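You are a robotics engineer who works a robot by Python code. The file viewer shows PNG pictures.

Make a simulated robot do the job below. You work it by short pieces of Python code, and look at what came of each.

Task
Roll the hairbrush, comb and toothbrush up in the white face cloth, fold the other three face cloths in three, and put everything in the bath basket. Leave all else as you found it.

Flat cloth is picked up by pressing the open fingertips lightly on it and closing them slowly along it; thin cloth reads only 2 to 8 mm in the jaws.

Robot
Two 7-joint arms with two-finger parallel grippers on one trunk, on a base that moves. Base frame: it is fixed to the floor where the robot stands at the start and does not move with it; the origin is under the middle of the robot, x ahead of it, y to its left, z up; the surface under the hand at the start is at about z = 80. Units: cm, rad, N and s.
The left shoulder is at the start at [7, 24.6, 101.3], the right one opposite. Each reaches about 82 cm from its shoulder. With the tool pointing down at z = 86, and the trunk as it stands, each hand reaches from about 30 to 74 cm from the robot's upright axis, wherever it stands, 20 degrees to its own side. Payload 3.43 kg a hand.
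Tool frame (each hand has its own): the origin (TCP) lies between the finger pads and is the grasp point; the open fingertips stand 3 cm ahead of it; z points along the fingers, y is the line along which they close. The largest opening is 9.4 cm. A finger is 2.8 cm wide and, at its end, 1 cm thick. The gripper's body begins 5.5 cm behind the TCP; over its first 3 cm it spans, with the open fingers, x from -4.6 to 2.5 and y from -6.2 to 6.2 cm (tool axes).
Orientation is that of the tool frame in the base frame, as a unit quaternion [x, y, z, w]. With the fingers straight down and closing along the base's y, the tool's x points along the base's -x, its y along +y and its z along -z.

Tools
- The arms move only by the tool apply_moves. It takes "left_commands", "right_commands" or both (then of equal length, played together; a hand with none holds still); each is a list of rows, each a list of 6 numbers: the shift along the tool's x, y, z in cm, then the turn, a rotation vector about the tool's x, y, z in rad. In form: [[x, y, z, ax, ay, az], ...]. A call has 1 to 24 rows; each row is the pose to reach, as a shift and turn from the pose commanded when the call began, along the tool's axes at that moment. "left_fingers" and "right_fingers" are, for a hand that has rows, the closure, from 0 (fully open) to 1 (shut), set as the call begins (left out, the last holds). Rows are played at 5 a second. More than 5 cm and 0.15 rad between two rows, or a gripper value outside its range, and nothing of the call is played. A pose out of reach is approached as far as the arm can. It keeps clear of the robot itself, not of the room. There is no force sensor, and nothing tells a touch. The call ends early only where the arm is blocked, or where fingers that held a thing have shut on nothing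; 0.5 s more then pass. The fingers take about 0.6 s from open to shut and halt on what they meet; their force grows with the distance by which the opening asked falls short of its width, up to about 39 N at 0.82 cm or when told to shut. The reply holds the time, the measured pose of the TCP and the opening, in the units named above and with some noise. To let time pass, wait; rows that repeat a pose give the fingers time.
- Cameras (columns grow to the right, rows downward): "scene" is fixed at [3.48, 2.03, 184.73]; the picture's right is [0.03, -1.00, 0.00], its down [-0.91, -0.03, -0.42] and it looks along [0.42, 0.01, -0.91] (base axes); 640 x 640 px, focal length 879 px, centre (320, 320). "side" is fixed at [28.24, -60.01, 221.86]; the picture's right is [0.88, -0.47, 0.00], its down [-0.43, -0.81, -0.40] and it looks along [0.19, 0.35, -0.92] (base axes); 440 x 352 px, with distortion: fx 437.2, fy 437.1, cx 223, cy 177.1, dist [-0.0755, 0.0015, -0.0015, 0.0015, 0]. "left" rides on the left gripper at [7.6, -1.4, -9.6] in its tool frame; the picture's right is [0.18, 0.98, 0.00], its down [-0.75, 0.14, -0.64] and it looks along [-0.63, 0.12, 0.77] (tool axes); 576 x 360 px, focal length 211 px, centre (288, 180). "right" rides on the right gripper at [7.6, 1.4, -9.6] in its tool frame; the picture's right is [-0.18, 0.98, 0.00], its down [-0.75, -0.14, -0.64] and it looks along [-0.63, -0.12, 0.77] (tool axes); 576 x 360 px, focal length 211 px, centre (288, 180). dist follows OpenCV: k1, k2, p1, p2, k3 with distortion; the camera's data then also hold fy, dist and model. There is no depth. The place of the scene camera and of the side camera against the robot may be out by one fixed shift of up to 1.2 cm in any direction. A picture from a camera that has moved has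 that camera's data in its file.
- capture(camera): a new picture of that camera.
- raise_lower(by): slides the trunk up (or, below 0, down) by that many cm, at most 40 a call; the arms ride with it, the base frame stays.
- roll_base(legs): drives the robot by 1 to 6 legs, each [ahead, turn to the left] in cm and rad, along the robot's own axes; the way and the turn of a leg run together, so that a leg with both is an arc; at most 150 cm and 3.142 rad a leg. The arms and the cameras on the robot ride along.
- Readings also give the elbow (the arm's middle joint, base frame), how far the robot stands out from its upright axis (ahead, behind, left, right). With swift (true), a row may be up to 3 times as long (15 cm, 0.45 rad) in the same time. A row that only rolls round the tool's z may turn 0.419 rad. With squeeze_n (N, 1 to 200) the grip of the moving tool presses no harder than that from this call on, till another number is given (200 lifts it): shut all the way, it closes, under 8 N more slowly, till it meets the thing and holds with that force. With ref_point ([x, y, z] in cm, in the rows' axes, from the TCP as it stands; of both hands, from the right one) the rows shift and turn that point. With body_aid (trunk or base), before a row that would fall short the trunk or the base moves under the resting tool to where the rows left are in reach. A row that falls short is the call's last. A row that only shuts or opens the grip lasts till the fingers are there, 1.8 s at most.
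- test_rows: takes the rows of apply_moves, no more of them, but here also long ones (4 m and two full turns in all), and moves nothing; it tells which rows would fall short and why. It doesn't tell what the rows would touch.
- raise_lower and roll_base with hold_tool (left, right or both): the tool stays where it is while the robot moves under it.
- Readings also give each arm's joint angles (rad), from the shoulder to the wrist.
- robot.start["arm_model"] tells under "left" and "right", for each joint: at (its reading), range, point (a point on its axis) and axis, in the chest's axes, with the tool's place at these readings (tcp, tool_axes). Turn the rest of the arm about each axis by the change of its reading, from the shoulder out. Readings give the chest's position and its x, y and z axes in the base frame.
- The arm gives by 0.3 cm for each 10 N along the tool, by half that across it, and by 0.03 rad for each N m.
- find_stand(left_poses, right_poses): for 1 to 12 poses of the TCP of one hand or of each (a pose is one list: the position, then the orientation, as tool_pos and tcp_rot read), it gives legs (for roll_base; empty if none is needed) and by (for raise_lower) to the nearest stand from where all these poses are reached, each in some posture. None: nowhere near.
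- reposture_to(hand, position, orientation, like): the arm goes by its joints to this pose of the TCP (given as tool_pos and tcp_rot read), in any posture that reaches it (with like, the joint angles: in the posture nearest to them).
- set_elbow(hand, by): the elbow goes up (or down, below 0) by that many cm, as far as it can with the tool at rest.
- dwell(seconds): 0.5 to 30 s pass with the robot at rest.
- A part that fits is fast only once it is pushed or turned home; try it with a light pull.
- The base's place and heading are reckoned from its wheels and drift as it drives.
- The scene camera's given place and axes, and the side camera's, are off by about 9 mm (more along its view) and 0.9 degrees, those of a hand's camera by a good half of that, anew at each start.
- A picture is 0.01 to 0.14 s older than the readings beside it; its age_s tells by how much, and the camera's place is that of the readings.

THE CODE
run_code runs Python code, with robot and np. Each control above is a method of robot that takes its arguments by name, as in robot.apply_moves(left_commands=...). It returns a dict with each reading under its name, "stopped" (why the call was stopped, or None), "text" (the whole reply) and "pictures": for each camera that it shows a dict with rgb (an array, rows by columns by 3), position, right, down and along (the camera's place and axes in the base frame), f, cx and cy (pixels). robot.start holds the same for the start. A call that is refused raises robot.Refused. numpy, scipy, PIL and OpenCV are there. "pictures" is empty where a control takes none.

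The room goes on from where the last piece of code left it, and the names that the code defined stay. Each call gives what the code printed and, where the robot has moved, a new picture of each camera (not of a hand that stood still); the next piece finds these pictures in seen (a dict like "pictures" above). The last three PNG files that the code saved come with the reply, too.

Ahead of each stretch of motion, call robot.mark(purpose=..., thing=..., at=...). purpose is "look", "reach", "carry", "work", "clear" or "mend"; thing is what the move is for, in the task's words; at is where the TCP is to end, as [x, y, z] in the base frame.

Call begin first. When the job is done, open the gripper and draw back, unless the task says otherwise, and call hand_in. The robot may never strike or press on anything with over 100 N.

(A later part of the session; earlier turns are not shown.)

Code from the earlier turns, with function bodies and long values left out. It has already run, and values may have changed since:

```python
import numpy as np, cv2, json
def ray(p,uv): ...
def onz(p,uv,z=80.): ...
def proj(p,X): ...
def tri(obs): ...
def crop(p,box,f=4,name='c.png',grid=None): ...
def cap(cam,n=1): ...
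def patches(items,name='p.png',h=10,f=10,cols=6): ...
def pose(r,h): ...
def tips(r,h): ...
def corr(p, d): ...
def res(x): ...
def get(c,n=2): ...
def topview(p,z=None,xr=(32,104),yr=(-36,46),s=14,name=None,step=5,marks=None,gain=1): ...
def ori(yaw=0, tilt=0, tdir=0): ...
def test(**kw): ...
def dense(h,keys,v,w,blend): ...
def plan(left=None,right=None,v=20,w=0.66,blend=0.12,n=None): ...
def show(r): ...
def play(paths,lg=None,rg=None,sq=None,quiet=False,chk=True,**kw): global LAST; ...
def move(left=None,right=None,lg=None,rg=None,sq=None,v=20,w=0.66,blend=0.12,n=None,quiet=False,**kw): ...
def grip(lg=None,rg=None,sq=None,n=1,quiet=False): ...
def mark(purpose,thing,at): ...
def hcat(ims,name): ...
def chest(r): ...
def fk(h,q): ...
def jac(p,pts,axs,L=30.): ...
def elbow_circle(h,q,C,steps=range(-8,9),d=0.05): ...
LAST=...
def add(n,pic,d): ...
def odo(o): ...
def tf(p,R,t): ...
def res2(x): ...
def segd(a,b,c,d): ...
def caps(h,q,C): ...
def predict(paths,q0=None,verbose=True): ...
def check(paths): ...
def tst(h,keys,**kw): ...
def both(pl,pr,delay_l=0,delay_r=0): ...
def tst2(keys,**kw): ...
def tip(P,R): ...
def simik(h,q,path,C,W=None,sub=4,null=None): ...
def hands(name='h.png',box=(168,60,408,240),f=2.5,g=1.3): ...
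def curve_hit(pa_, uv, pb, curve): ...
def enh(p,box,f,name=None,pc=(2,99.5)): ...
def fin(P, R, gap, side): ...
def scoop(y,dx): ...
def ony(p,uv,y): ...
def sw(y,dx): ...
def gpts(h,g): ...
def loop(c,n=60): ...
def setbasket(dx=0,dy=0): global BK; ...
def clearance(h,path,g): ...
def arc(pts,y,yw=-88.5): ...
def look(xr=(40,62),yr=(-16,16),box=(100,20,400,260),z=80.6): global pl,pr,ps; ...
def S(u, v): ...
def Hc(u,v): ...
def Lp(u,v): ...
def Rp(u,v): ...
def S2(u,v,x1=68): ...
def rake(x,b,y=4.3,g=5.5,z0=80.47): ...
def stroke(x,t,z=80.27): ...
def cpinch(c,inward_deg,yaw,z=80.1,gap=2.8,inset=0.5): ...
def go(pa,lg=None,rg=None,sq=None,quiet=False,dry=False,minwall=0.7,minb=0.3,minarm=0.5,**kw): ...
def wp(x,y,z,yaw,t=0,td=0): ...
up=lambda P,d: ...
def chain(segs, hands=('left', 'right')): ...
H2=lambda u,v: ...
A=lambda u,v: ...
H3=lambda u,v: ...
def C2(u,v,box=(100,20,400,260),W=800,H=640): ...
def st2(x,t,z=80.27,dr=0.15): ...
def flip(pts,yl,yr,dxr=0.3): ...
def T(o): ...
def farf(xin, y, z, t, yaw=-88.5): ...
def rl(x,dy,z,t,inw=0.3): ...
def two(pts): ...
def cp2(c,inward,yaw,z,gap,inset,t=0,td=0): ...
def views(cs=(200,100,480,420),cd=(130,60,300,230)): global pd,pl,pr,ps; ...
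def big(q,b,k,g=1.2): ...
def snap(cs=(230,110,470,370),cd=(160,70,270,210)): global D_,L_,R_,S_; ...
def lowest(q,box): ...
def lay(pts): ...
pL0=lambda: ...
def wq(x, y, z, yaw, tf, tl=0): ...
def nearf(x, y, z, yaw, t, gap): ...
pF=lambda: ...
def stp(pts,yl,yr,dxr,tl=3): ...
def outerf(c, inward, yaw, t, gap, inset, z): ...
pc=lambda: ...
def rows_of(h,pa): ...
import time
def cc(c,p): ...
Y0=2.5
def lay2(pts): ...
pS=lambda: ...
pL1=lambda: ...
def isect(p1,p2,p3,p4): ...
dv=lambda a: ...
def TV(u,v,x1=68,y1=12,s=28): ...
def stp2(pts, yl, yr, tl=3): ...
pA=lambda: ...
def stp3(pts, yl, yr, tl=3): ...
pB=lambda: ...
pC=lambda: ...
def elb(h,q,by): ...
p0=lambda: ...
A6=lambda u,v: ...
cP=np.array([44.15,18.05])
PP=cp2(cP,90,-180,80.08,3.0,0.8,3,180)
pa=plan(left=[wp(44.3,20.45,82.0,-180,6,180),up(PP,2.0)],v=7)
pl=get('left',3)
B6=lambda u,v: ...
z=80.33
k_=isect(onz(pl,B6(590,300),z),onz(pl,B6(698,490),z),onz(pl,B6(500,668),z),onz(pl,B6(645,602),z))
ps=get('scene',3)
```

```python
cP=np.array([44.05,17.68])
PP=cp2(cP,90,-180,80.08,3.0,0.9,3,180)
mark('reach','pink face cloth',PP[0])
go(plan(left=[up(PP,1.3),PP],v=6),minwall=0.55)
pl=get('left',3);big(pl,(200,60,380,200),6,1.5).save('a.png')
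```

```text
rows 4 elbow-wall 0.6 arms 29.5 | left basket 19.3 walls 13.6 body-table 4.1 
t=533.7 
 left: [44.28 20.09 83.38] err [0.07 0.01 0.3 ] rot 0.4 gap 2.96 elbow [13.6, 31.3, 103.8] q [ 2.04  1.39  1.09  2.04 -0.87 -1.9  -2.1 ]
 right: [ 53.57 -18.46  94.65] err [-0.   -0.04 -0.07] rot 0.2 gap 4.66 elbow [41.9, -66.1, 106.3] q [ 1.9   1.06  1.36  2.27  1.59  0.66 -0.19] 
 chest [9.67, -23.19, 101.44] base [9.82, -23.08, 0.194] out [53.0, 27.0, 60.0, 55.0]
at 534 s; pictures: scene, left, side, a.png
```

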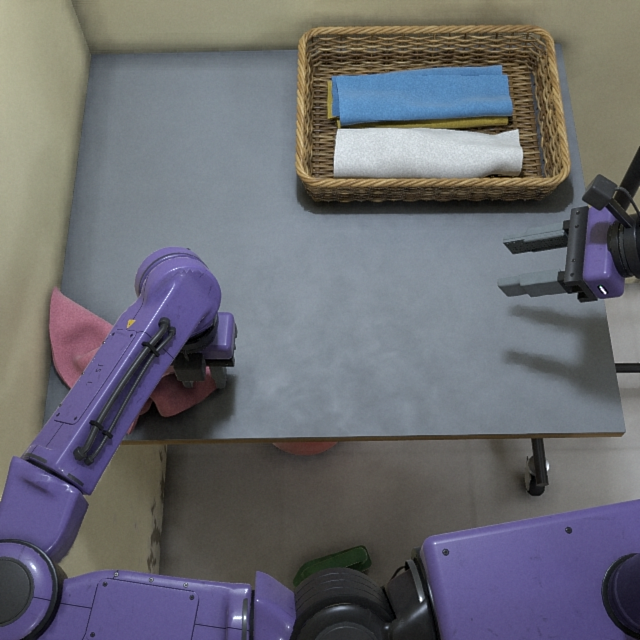

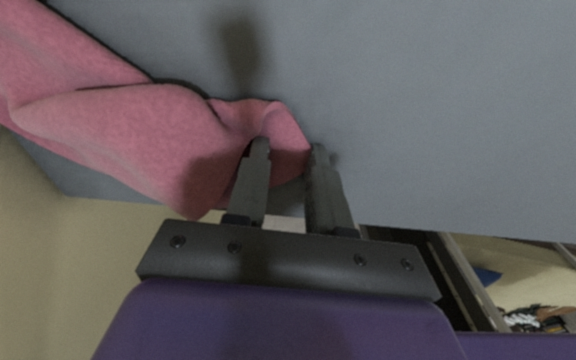

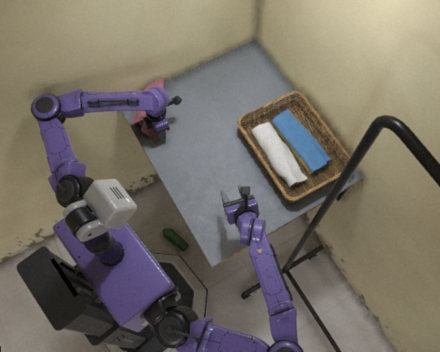

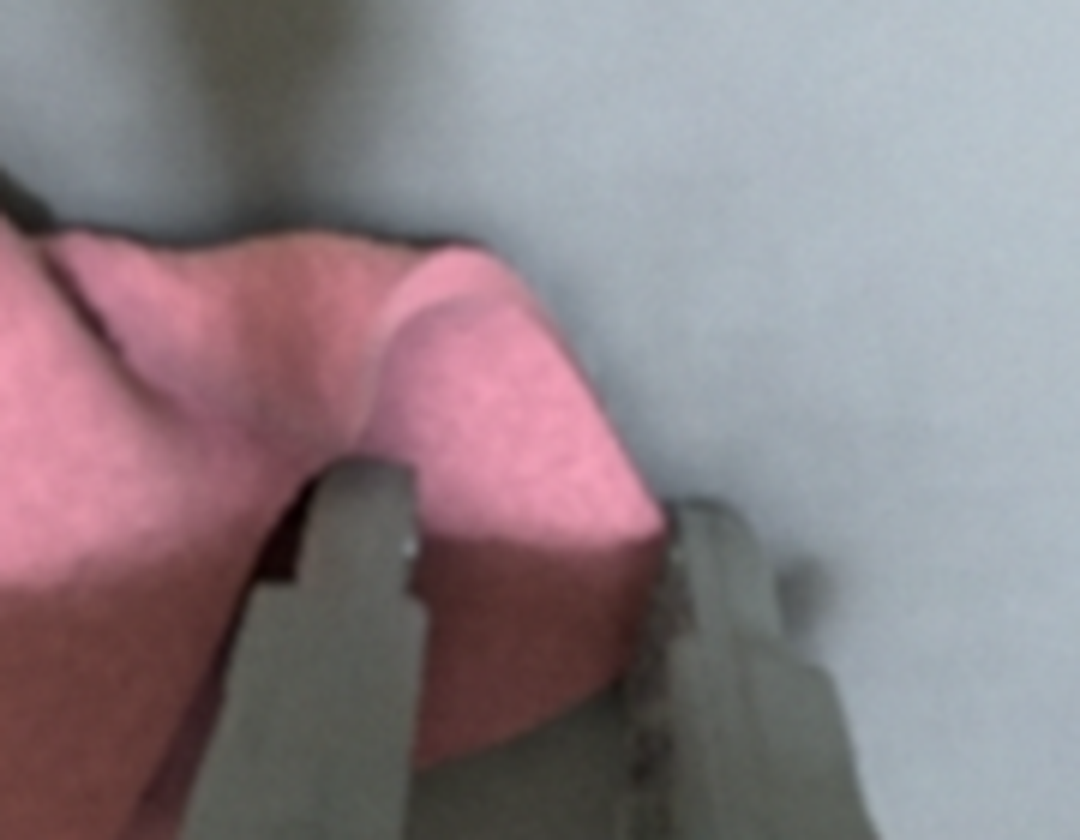

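```python
grip(lg=0,sq=7)
pl=get('left',3);big(pl,(200,60,380,200),6,1.5).save('a.png')
```

```text
t=535.7 
 left: [44.28 20.11 83.38] err [0.07 0.03 0.3 ] rot 0.5 gap 0.59 elbow [13.6, 31.3, 103.8] q [ 2.04  1.39  1.09  2.04 -0.88 -1.91 -2.1 ]
 right: [ 53.58 -18.47  94.65] err [ 0.01 -0.05 -0.07] rot 0.2 gap 4.66 elbow [41.9, -66.1, 106.3] q [ 1.9   1.06  1.36  2.27  1.59  0.67 -0.19] 
 chest [9.68, -23.2, 101.43] base [9.82, -23.08, 0.194] out [53.0, 27.0, 60.0, 55.0]
at 536 s; pictures: scene, left, side, a.png
```

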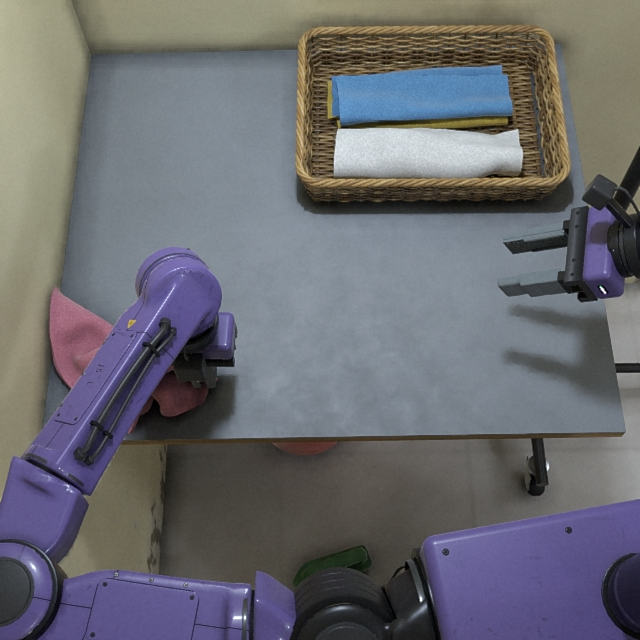

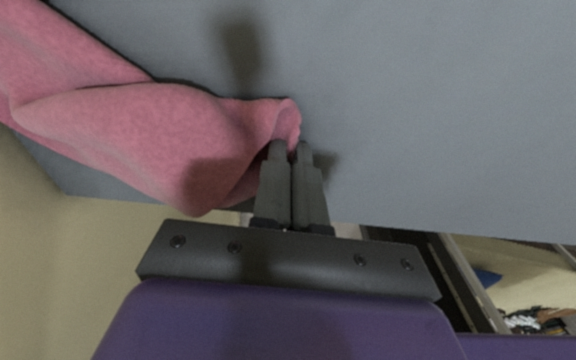

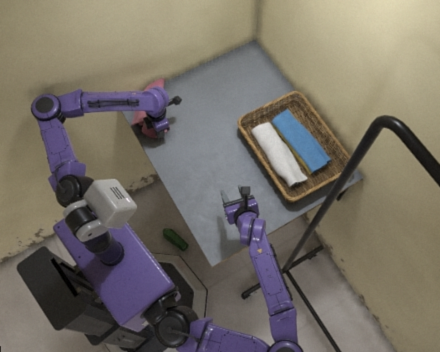

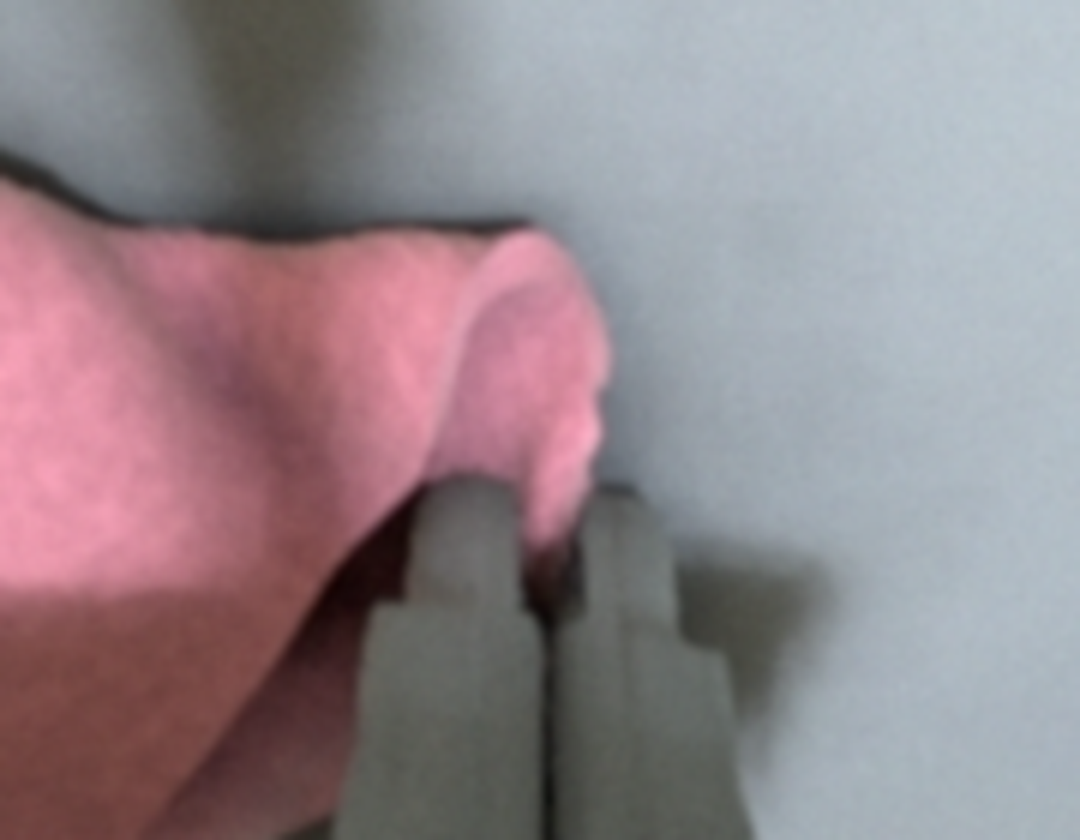

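```python
pa=plan(left=[wp(44.8,19.3,84,-177,4,180),wp(48.5,15,95,-150,3,180),wp(52.5,9,106.5,-112),wp(55,5,115.5,-78)],v=14,w=0.66)
go(pa,dry=True);predict(pa)
mark('work','pink face cloth',pa['left'][-1][0])
go(pa,lg=0,sq=22,minwall=0.55)
time.sleep(2.5)
snap()
```

```text
rows 18 elbow-wall 0.7 arms 25.0 | left basket 19.4 walls 13.9 body-table 4.8 
rows 18 wall 0.7 arms 25.0 fing-cam low 88.6 body
  left end q [ 2.68  0.32  0.78  1.09  0.31 -2.36 -0.19] elbow [ 24.43  12.26 125.63] margin 0.29 j1 min|j6| 1.92 err 0.00
rows 18 elbow-wall 0.7 arms 25.0 | left basket 19.4 walls 13.9 body-table 4.8 
t=539.8 
 left: [ 55.     4.95 118.55] err [ 0.   -0.05  0.05] rot 0.1 gap 0.44 elbow [24.6, 12.7, 125.5] q [ 2.66  0.34  0.81  1.1   0.29 -2.37 -0.17]
 right: [ 53.62 -18.44  94.63] err [ 0.05 -0.02 -0.09] rot 0.1 gap 4.66 elbow [41.9, -66.1, 106.3] q [ 1.9   1.06  1.36  2.27  1.59  0.66 -0.19] 
 chest [9.73, -23.16, 101.52] base [9.82, -23.08, 0.194] out [55.0, 27.0, 40.0, 55.0]
at 544 s; pictures: scene, left, side, a.png, b.png
```

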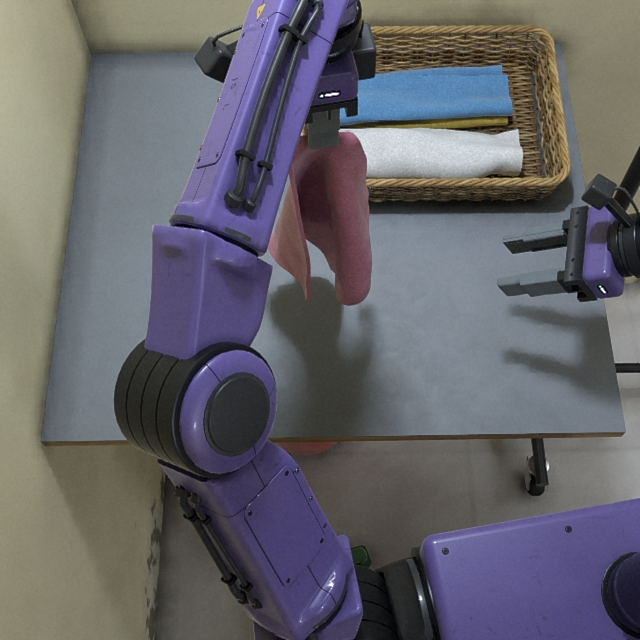

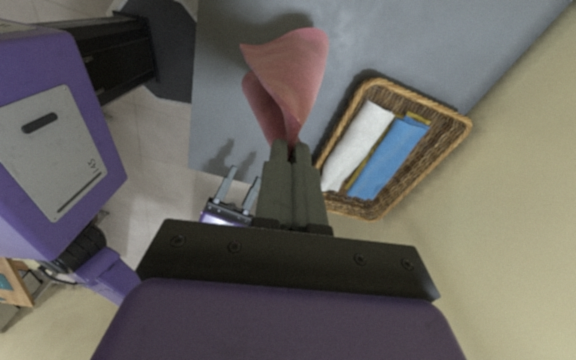

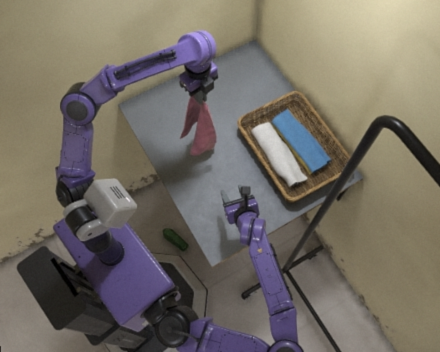

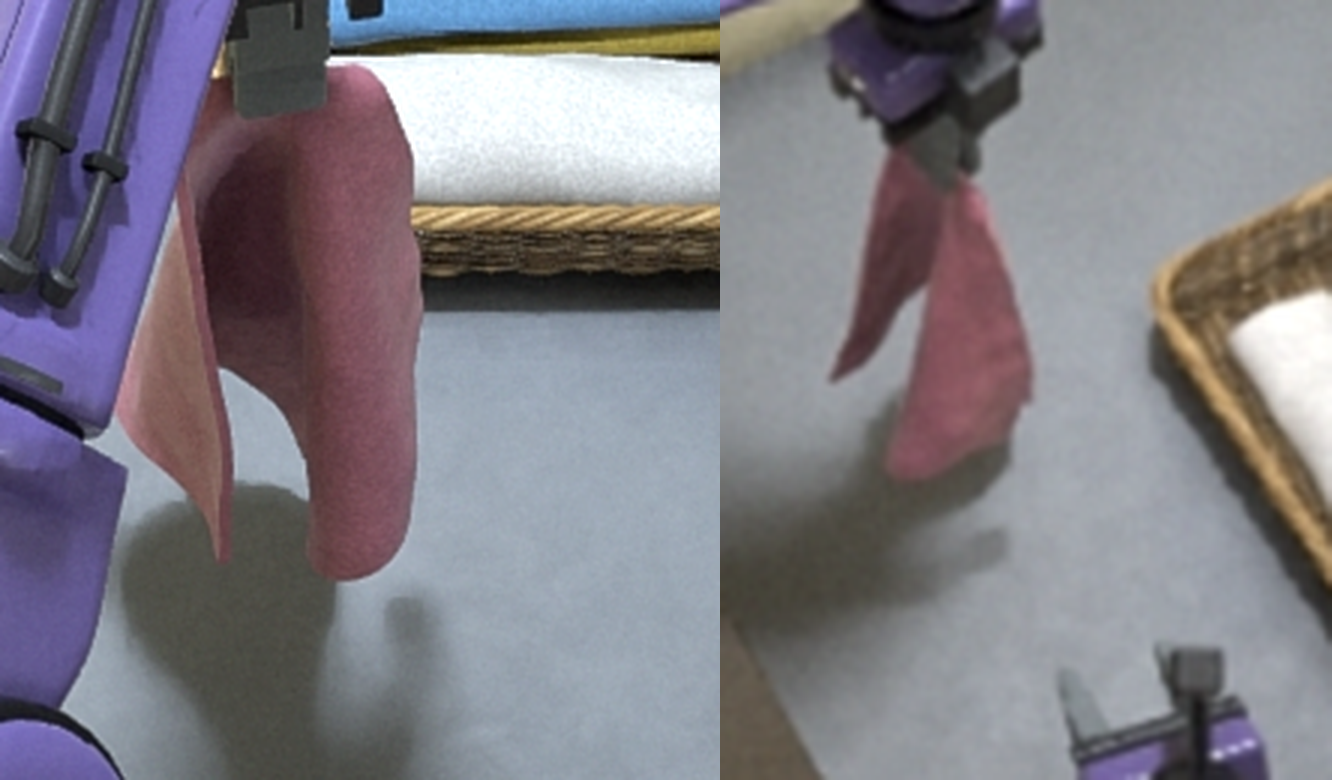

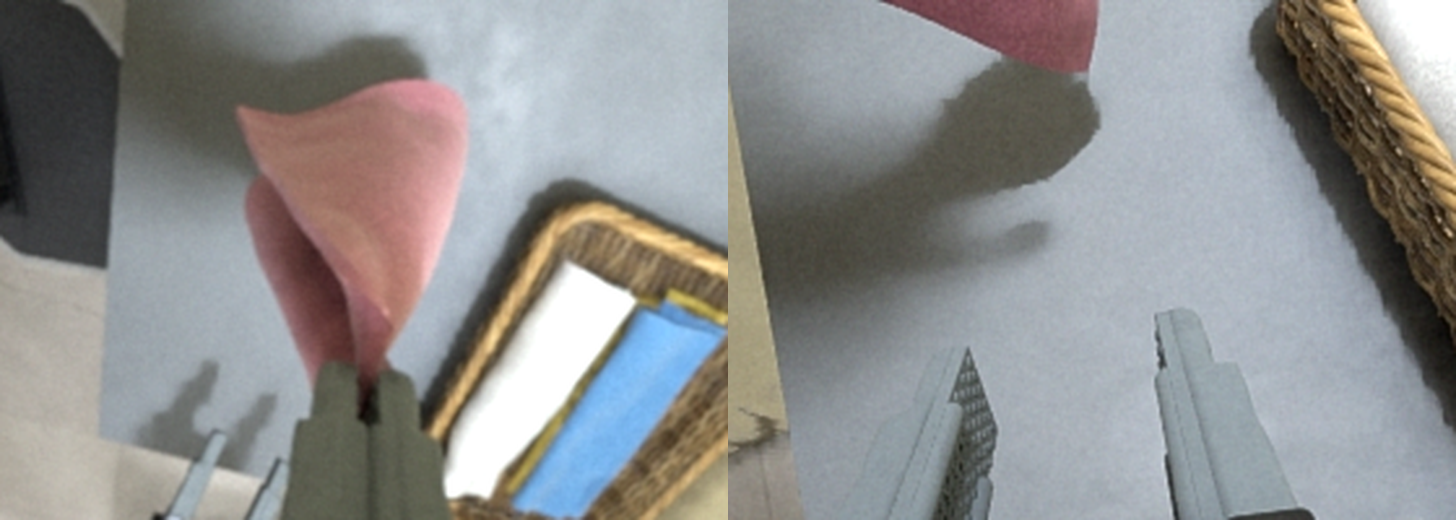

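```python
S_,D_,L_,R_=[get(k,4) for k in ('scene','side','left','right')]
hcat([big(S_,(260,120,400,320),4,1.5),big(D_,(172,90,228,170),10,1.5),big(L_,(225,15,345,175),5,1.3)],'a.png')
print(T([(S_,(230+224/3,110+561/3)),(L_,(150+238/2.6,106/2.6)),(D_,(160+(831-720)/5.571,70+381/5.571))]))
o,d=ray(R_,(288.5,28))
for z in (83,84,85,86,88,90):
    P=o+d*(z-o[2])/d[2];print(z,P.round(1),((proj(D_,P)[0]-[172,90])*10+[560,0]).round(),((proj(S_,P)[0]-[260,120])*4).round())
```

```text
(array([47.6 ,  7.21, 95.8 ]), array([0.32, 0.22, 0.28]))
83 [59.4  5.8 83. ] [988. 541.] [250. 574.]
84 [59.2  4.6 84. ] [999. 557.] [287. 565.]
85 [59.   3.4 85. ] [1010.  574.] [324. 556.]
86 [58.8  2.2 86. ] [1021.  590.] [362. 546.]
88 [58.5 -0.3 88. ] [1043.  625.] [441. 527.]
90 [58.1 -2.7 90. ] [1067.  660.] [522. 507.]
at 550 s; pictures: a.png
```

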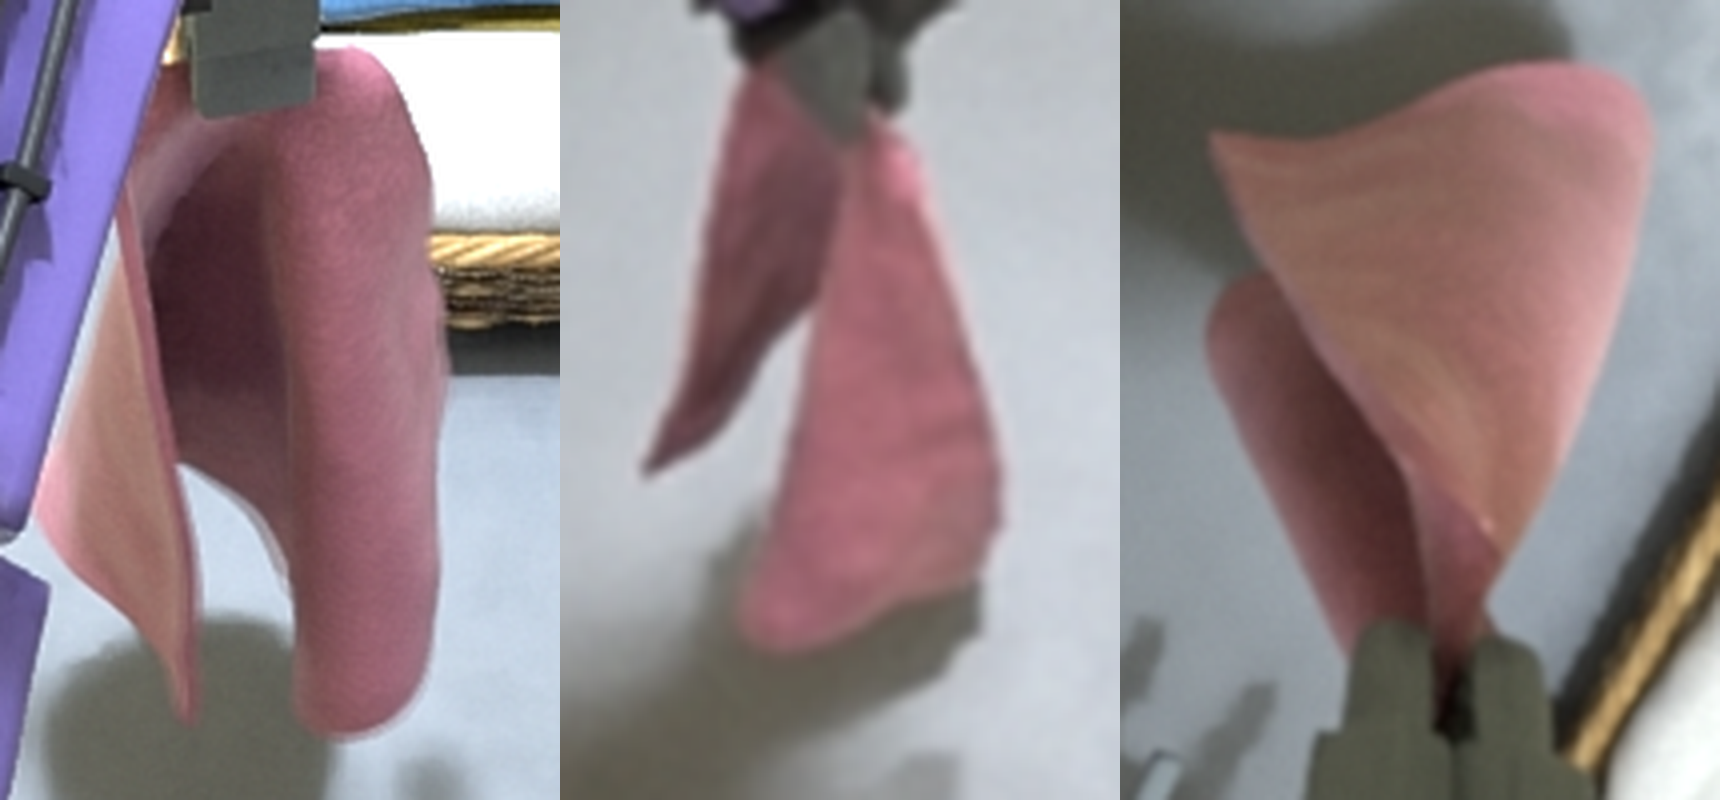

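```python
print(T([(S_,(371,215)),(D_,(216.3,142))]))
pa=plan(left=[wp(55,5,115.5,-146)],right=[wp(54,-7.5,97.6,-72,75,108)],v=8,w=0.5)
go(pa,dry=True);predict(pa)
mark('reach','pink face cloth',[51.5,0,97.5])
go(pa,rg=4.0)
time.sleep(2.5)
snap()
```

```text
(array([57.2 , -0.32, 97.76]), array([0.48, 0.48]))
rows 14 elbow-wall 16.6 arms 19.0 | left basket 31.8 walls 24.8 body-table 39.5 | right basket 11.9 walls 34.1 body-table 14.2 
rows 14 wall 16.6 arms 19.0 fing-fing low 95.0 body
  left end q [ 2.47  0.45  1.21  1.1   0.22 -2.64 -1.  ] elbow [ 27.18  15.88 122.13] margin 0.22 j6 min|j6| 2.38 err 0.00
  right end q [ 1.43  0.74  1.78  1.82  2.28  0.86 -1.27] elbow [ 47.62 -58.38  98.95] margin 0.25 j4 min|j6| 0.63 err 0.00
rows 14 elbow-wall 16.6 arms 19.0 | left basket 31.8 walls 24.8 body-table 39.5 | right basket 11.9 walls 34.1 body-table 14.2 
t=553.7 
 left: [ 55.08   5.04 118.58] err [0.08 0.04 0.08] rot 0.1 gap 0.44 elbow [26.6, 15.2, 123.0] q [ 2.52  0.43  1.11  1.09  0.23 -2.57 -1.09]
 right: [ 54.94 -10.16  98.29] err [ 0.04  0.1  -0.09] rot 0.5 gap 4.07 elbow [47.7, -58.3, 98.9] q [ 1.44  0.74  1.78  1.81  2.28  0.86 -1.26] 
 chest [9.74, -23.15, 101.48] base [9.82, -23.08, 0.194] out [59.0, 27.0, 42.0, 49.0]
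at 556 s; pictures: scene, right, left, side, a.png, b.png
```

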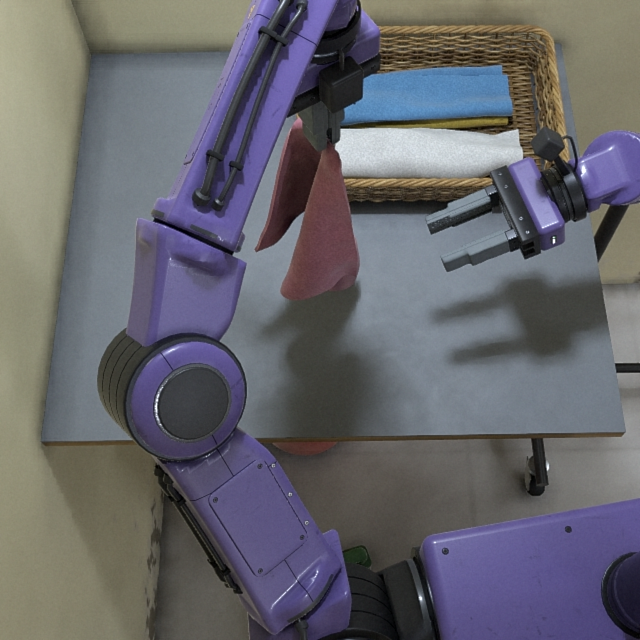

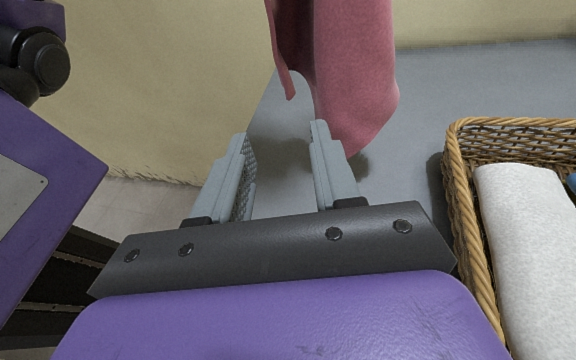

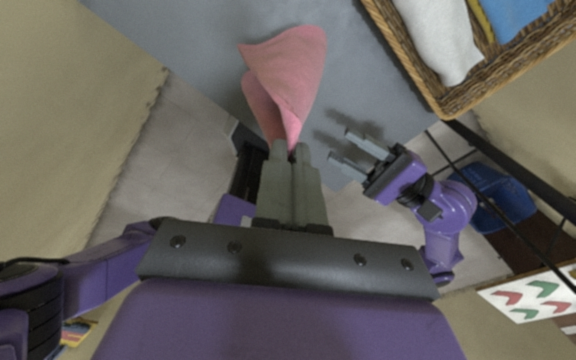

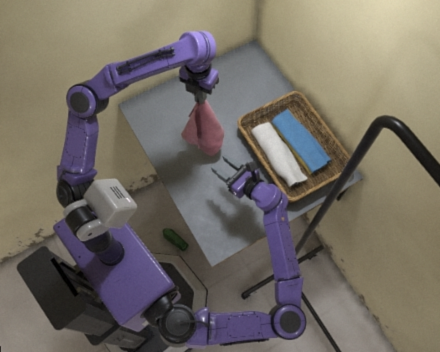

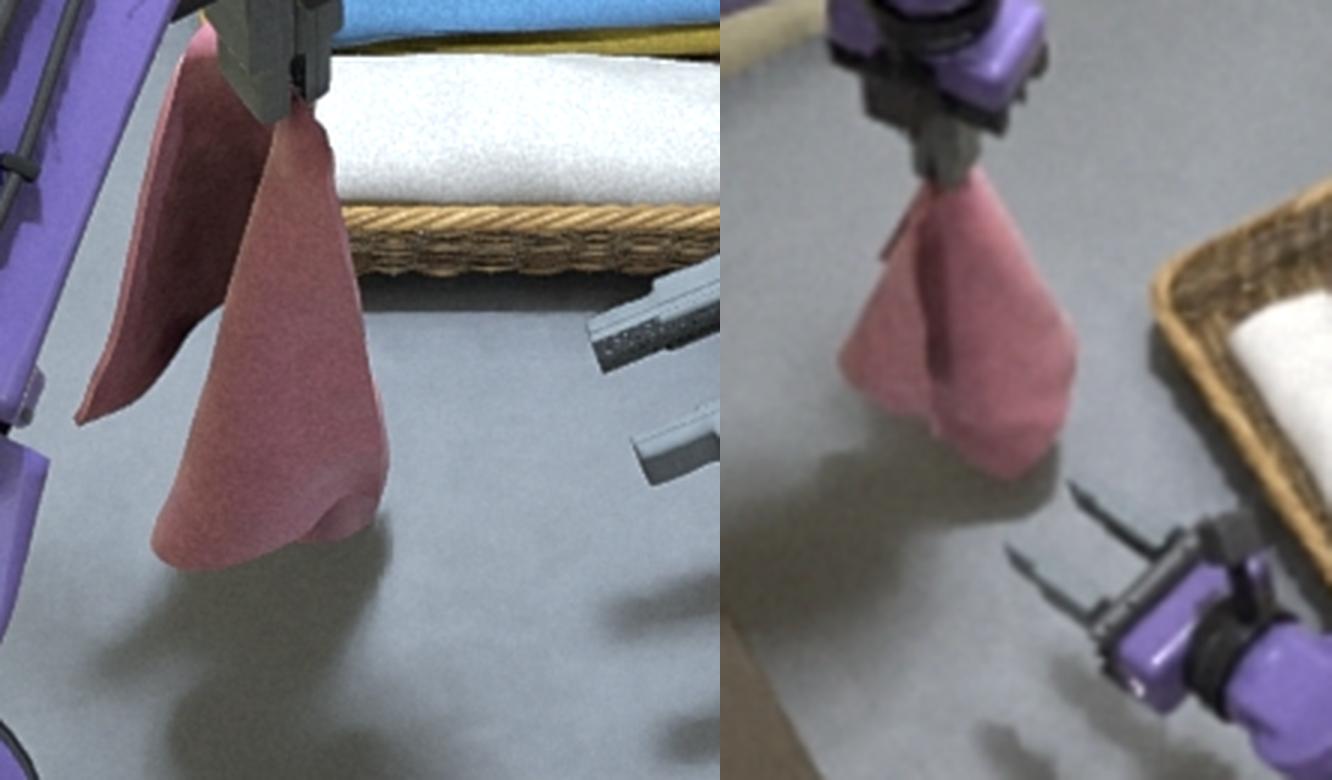

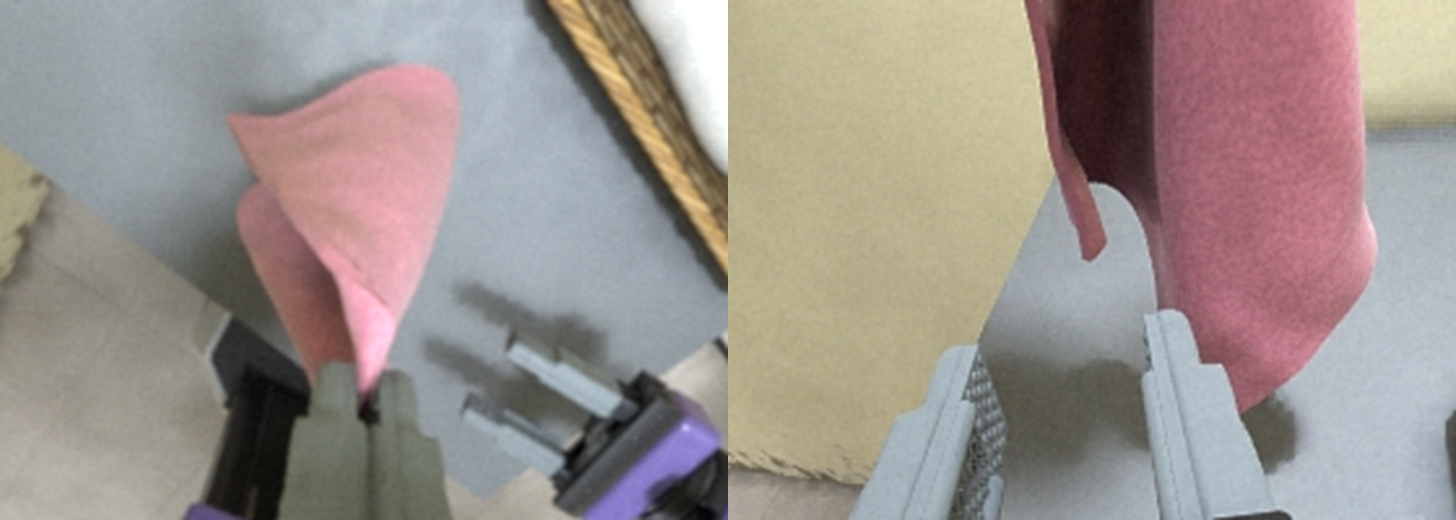

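```python
S_,D_,L_,R_=[get(k,1) for k in ('scene','side','left','right')]
hcat([big(S_,(310,230,380,310),10,1.5),big(D_,(178,120,228,165),17.8,1.5),big(R_,(255,40,335,140),8,1.3)],'a.png')
o,d=ray(R_,(290.4,99.6))
for z in (94,95,96,97,98):
    P=o+d*(z-o[2])/d[2];print(z,P.round(1),((proj(S_,P)[0]-[310,230])*10).round(),((proj(D_,P)[0]-[178,120])*17.8+[700,0]).round())
```

```text
94 [51.5  2.5 94. ] [371. 476.] [1047.  471.]
95 [52.   1.1 95. ] [493. 395.] [1105.  492.]
96 [52.6 -0.2 96. ] [617. 312.] [1165.  514.]
97 [53.2 -1.6 97. ] [743. 228.] [1225.  537.]
98 [53.7 -3.  98. ] [871. 143.] [1287.  560.]
at 556 s; pictures: none, as the robot has not moved
```

```python
im=hcat([big(S_,(310,230,380,310),10,1.5),big(D_,(178,120,228,165),17.8,1.5),big(R_,(255,40,335,140),8,1.3)],'d.png')
```

```text
at 556 s; pictures: none, as the robot has not moved
```

```python
hcat([big(S_,(310,230,380,310),10,1.5),big(D_,(178,120,228,165),17.8,1.5)],'a.png')
big(R_,(255,40,335,140),8,1.3).save('b.png')
```

```text
at 556 s; pictures: a.png, b.png
```

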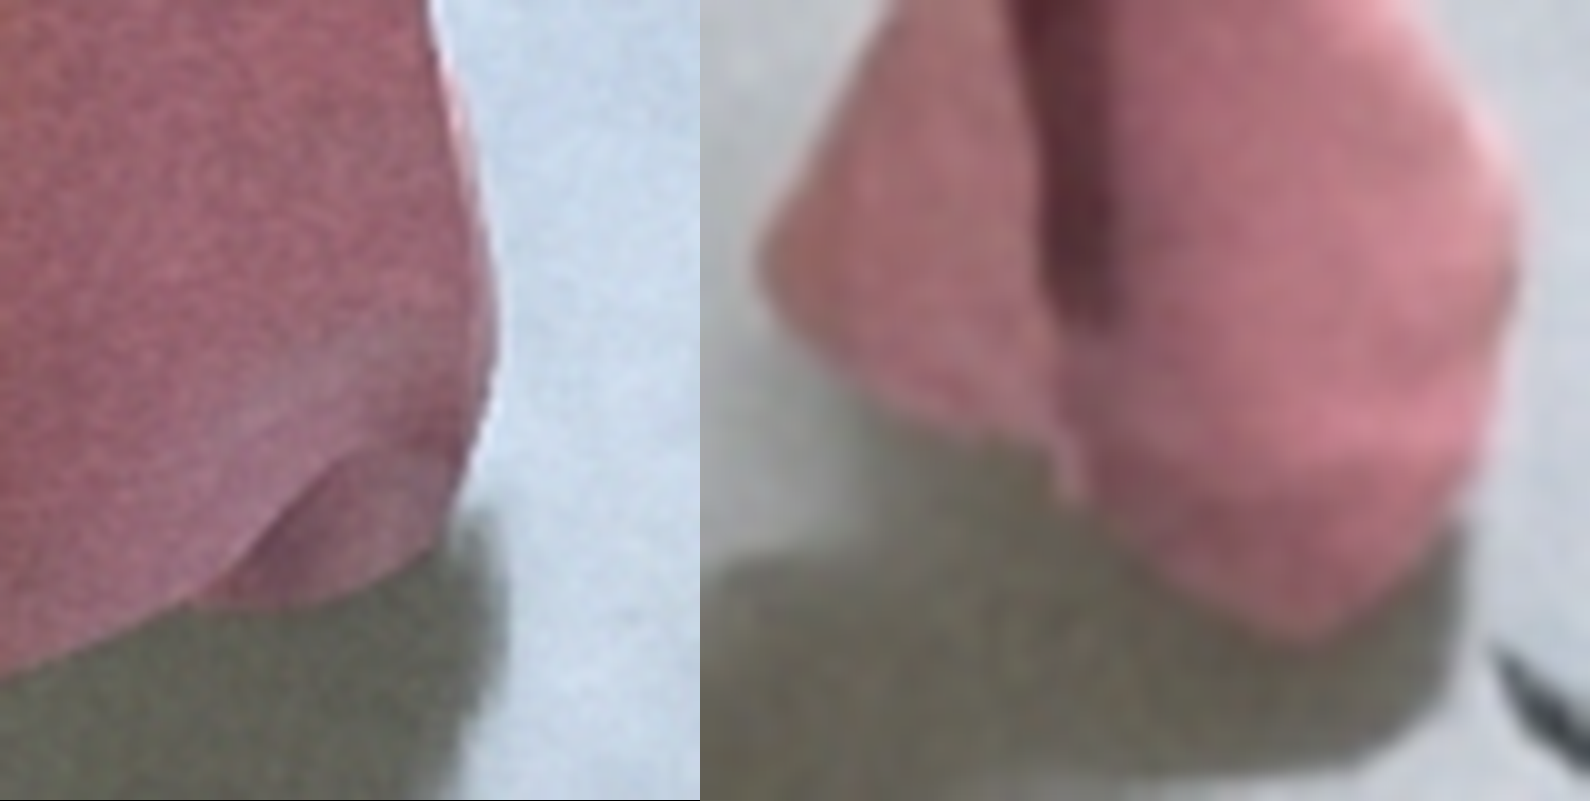

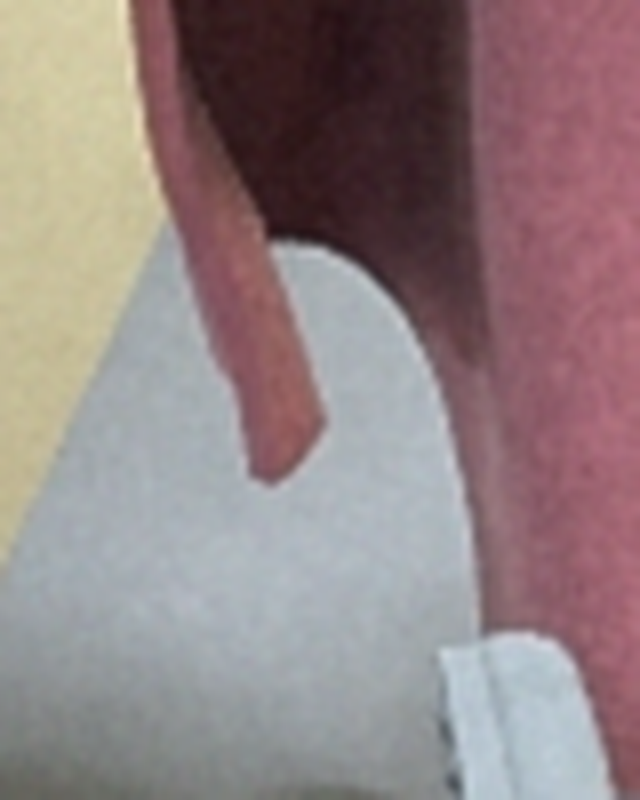

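```python
k_=T([(S_,(310+46.5,230+44.0)),(D_,(178+372/17.8,120+500/17.8)),(R_,(288.5,100.6))]);print(k_)
e_=T([(S_,(310+49.3,230+33.0)),(R_,(255+205/8,40+330/8))]);print('edge',e_)
k_=k_[0];dd=dv(106)
G_=wp(k_[0]+2.7*dd[0]-0.15,k_[1]+2.7*dd[1],k_[2]+1.75,-74,75,106)
pa=plan(right=[(G_[0]-4*dd+[0,0,0.5],G_[1]),G_],v=9)
go(pa,rg=3.2)
snap()
```

```text
(array([51.61,  1.47, 94.62]), array([0.05, 0.1 , 0.06]))
edge (array([51.57,  1.1 , 97.15]), array([0.14, 0.14]))
rows 9 elbow-wall 17.3 arms 10.2 | right basket 12.0 walls 34.3 body-table 14.2 
t=557.8 
 left: [ 55.05   5.03 118.62] err [0.05 0.03 0.12] rot 0.2 gap 0.44 elbow [26.6, 15.1, 123.0] q [ 2.52  0.43  1.11  1.09  0.23 -2.57 -1.1 ]
 right: [51.58  1.34 96.99] err [ 0.07  0.06 -0.16] rot 0.4 gap 3.18 elbow [50.3, -49.1, 99.4] q [ 1.49  0.41  1.68  1.69  2.18  0.6  -1.01] 
 chest [9.73, -23.14, 101.48] base [9.82, -23.08, 0.194] out [59.0, 27.0, 42.0, 40.0]
at 558 s; pictures: scene, right, side, a.png, b.png
```

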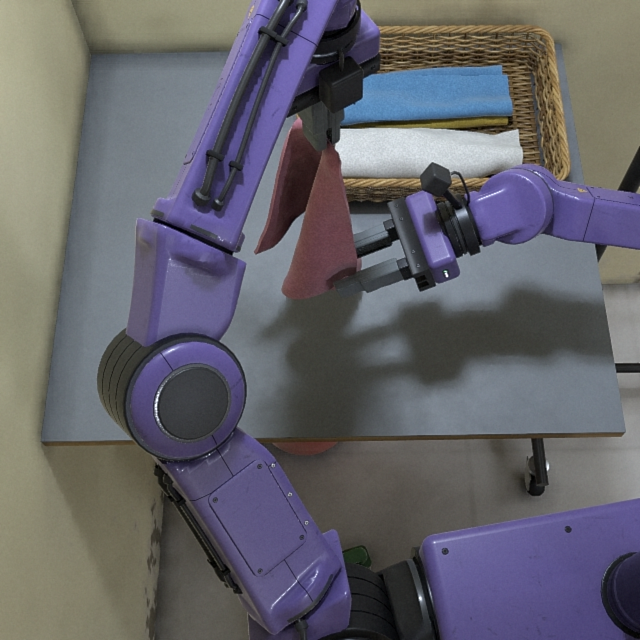

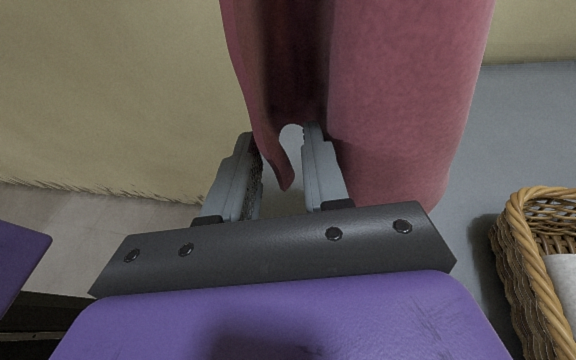

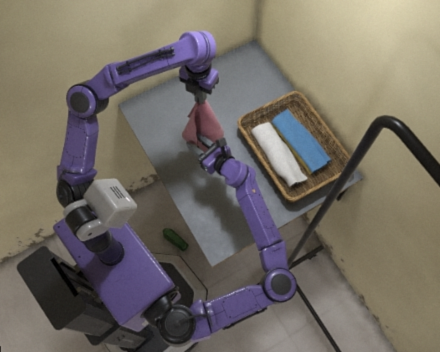

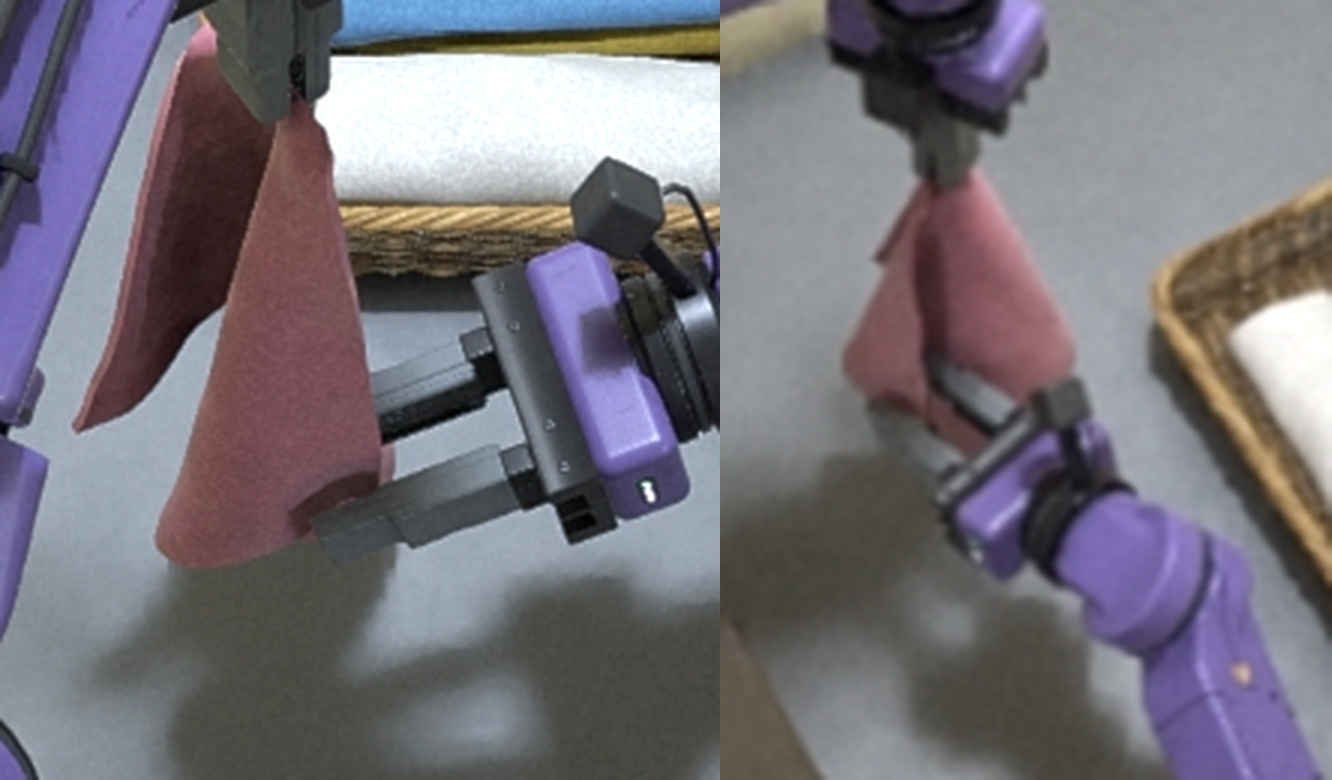

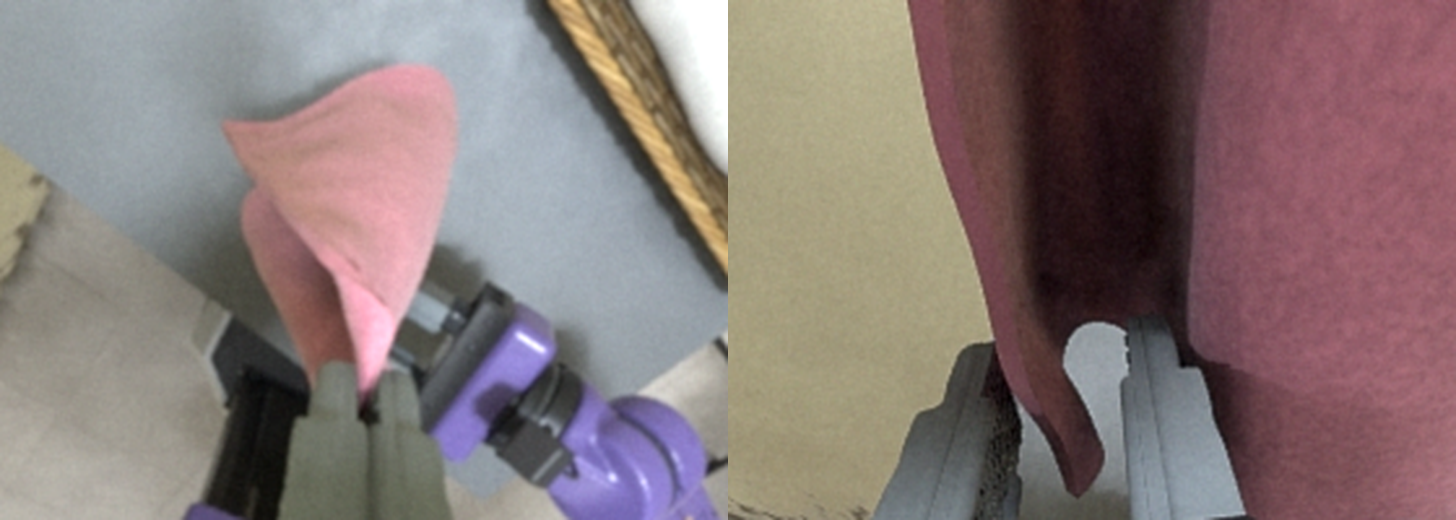

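```python
grip(rg=0,sq=22)
assert 0.2<LAST['right_finger_gap']<0.9
pS=lambda:plan(left=[wp(52.5,4.3,114.7,-118,9,-90),wp(46.5,3.0,108.8,-96,22,-90),wp(42.3,Y0,104.4,-90,30,-90)],
               right=[wp(50.3,-8,101.5,-82,48,98),wp(46.3,-15.8,106.3,-88,12,92),wp(42.3,Y0-19.9,104.7,-90,-7,90)],v=13,w=0.6)
pa=pS()
print([round(float(np.linalg.norm(a[0]+a[1].apply([0,0,3])-b[0]-b[1].apply([0,0,3]))),1) for a,b in zip(pa['left'],pa['right'])])
go(pa,dry=True);predict(pa)
mark('work','pink face cloth',pa['left'][-1][0])
go(pa,lg=0,rg=0,sq=22)
snap((270,230,580,510),(150,120,260,250))
```

```text
t=559.4 
 left: [ 55.06   5.01 118.62] err [0.06 0.01 0.12] rot 0.2 gap 0.44 elbow [26.6, 15.1, 123.0] q [ 2.52  0.43  1.11  1.09  0.23 -2.57 -1.1 ]
 right: [51.59  1.28 97.12] err [ 0.08  0.   -0.03] rot 0.5 gap 0.7 elbow [50.3, -49.2, 99.5] q [ 1.49  0.41  1.68  1.69  2.18  0.6  -1.01] 
 chest [9.73, -23.16, 101.48] base [9.82, -23.08, 0.194] out [59.0, 27.0, 42.0, 40.0] 
[19.3, 18.6, 18.0, 17.7, 17.8, 18.0, 17.8, 17.5, 17.5, 17.8, 18.5, 19.0, 19.4, 19.8, 19.9]
rows 15 elbow-wall 3.7 arms 9.5 | left basket 31.0 walls 20.3 body-table 27.2 | right basket 14.0 walls 36.1 body-table 14.8 
rows 15 wall 3.7 arms 9.5 body-cam low 95.2 body
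  left end q [ 2.8   1.11  0.85  1.98  0.03 -1.81 -0.42] elbow [ 13.39  28.21 114.75] margin 0.17 j1 min|j6| 1.81 err 0.00
  right end q [ 2.61  0.28  1.29  1.73  1.88  2.01 -0.77] elbow [ 37.39 -47.93 125.76] margin 0.36 j1 min|j6| 0.59 err 0.00
rows 15 elbow-wall 3.7 arms 9.5 | left basket 31.1 walls 20.3 body-table 27.2 | right basket 14.0 walls 36.1 body-table 14.8 
t=563.3 
 left: [ 42.31   3.96 107.06] err [ 0.01 -0.04  0.06] rot 0.3 gap 0.41 elbow [14.2, 28.8, 113.5] q [ 2.69  1.15  0.98  1.98  0.01 -1.85 -0.36]
 right: [ 42.38 -16.97 107.62] err [ 0.08  0.06 -0.06] rot 0.1 gap 0.7 elbow [37.0, -47.8, 126.1] q [ 2.62  0.27  1.27  1.73  1.9   2.   -0.77] 
 chest [9.74, -23.17, 101.54] base [9.82, -23.08, 0.194] out [45.0, 27.0, 58.0, 36.0]
at 565 s; pictures: scene, right, left, side, a.png, b.png
```

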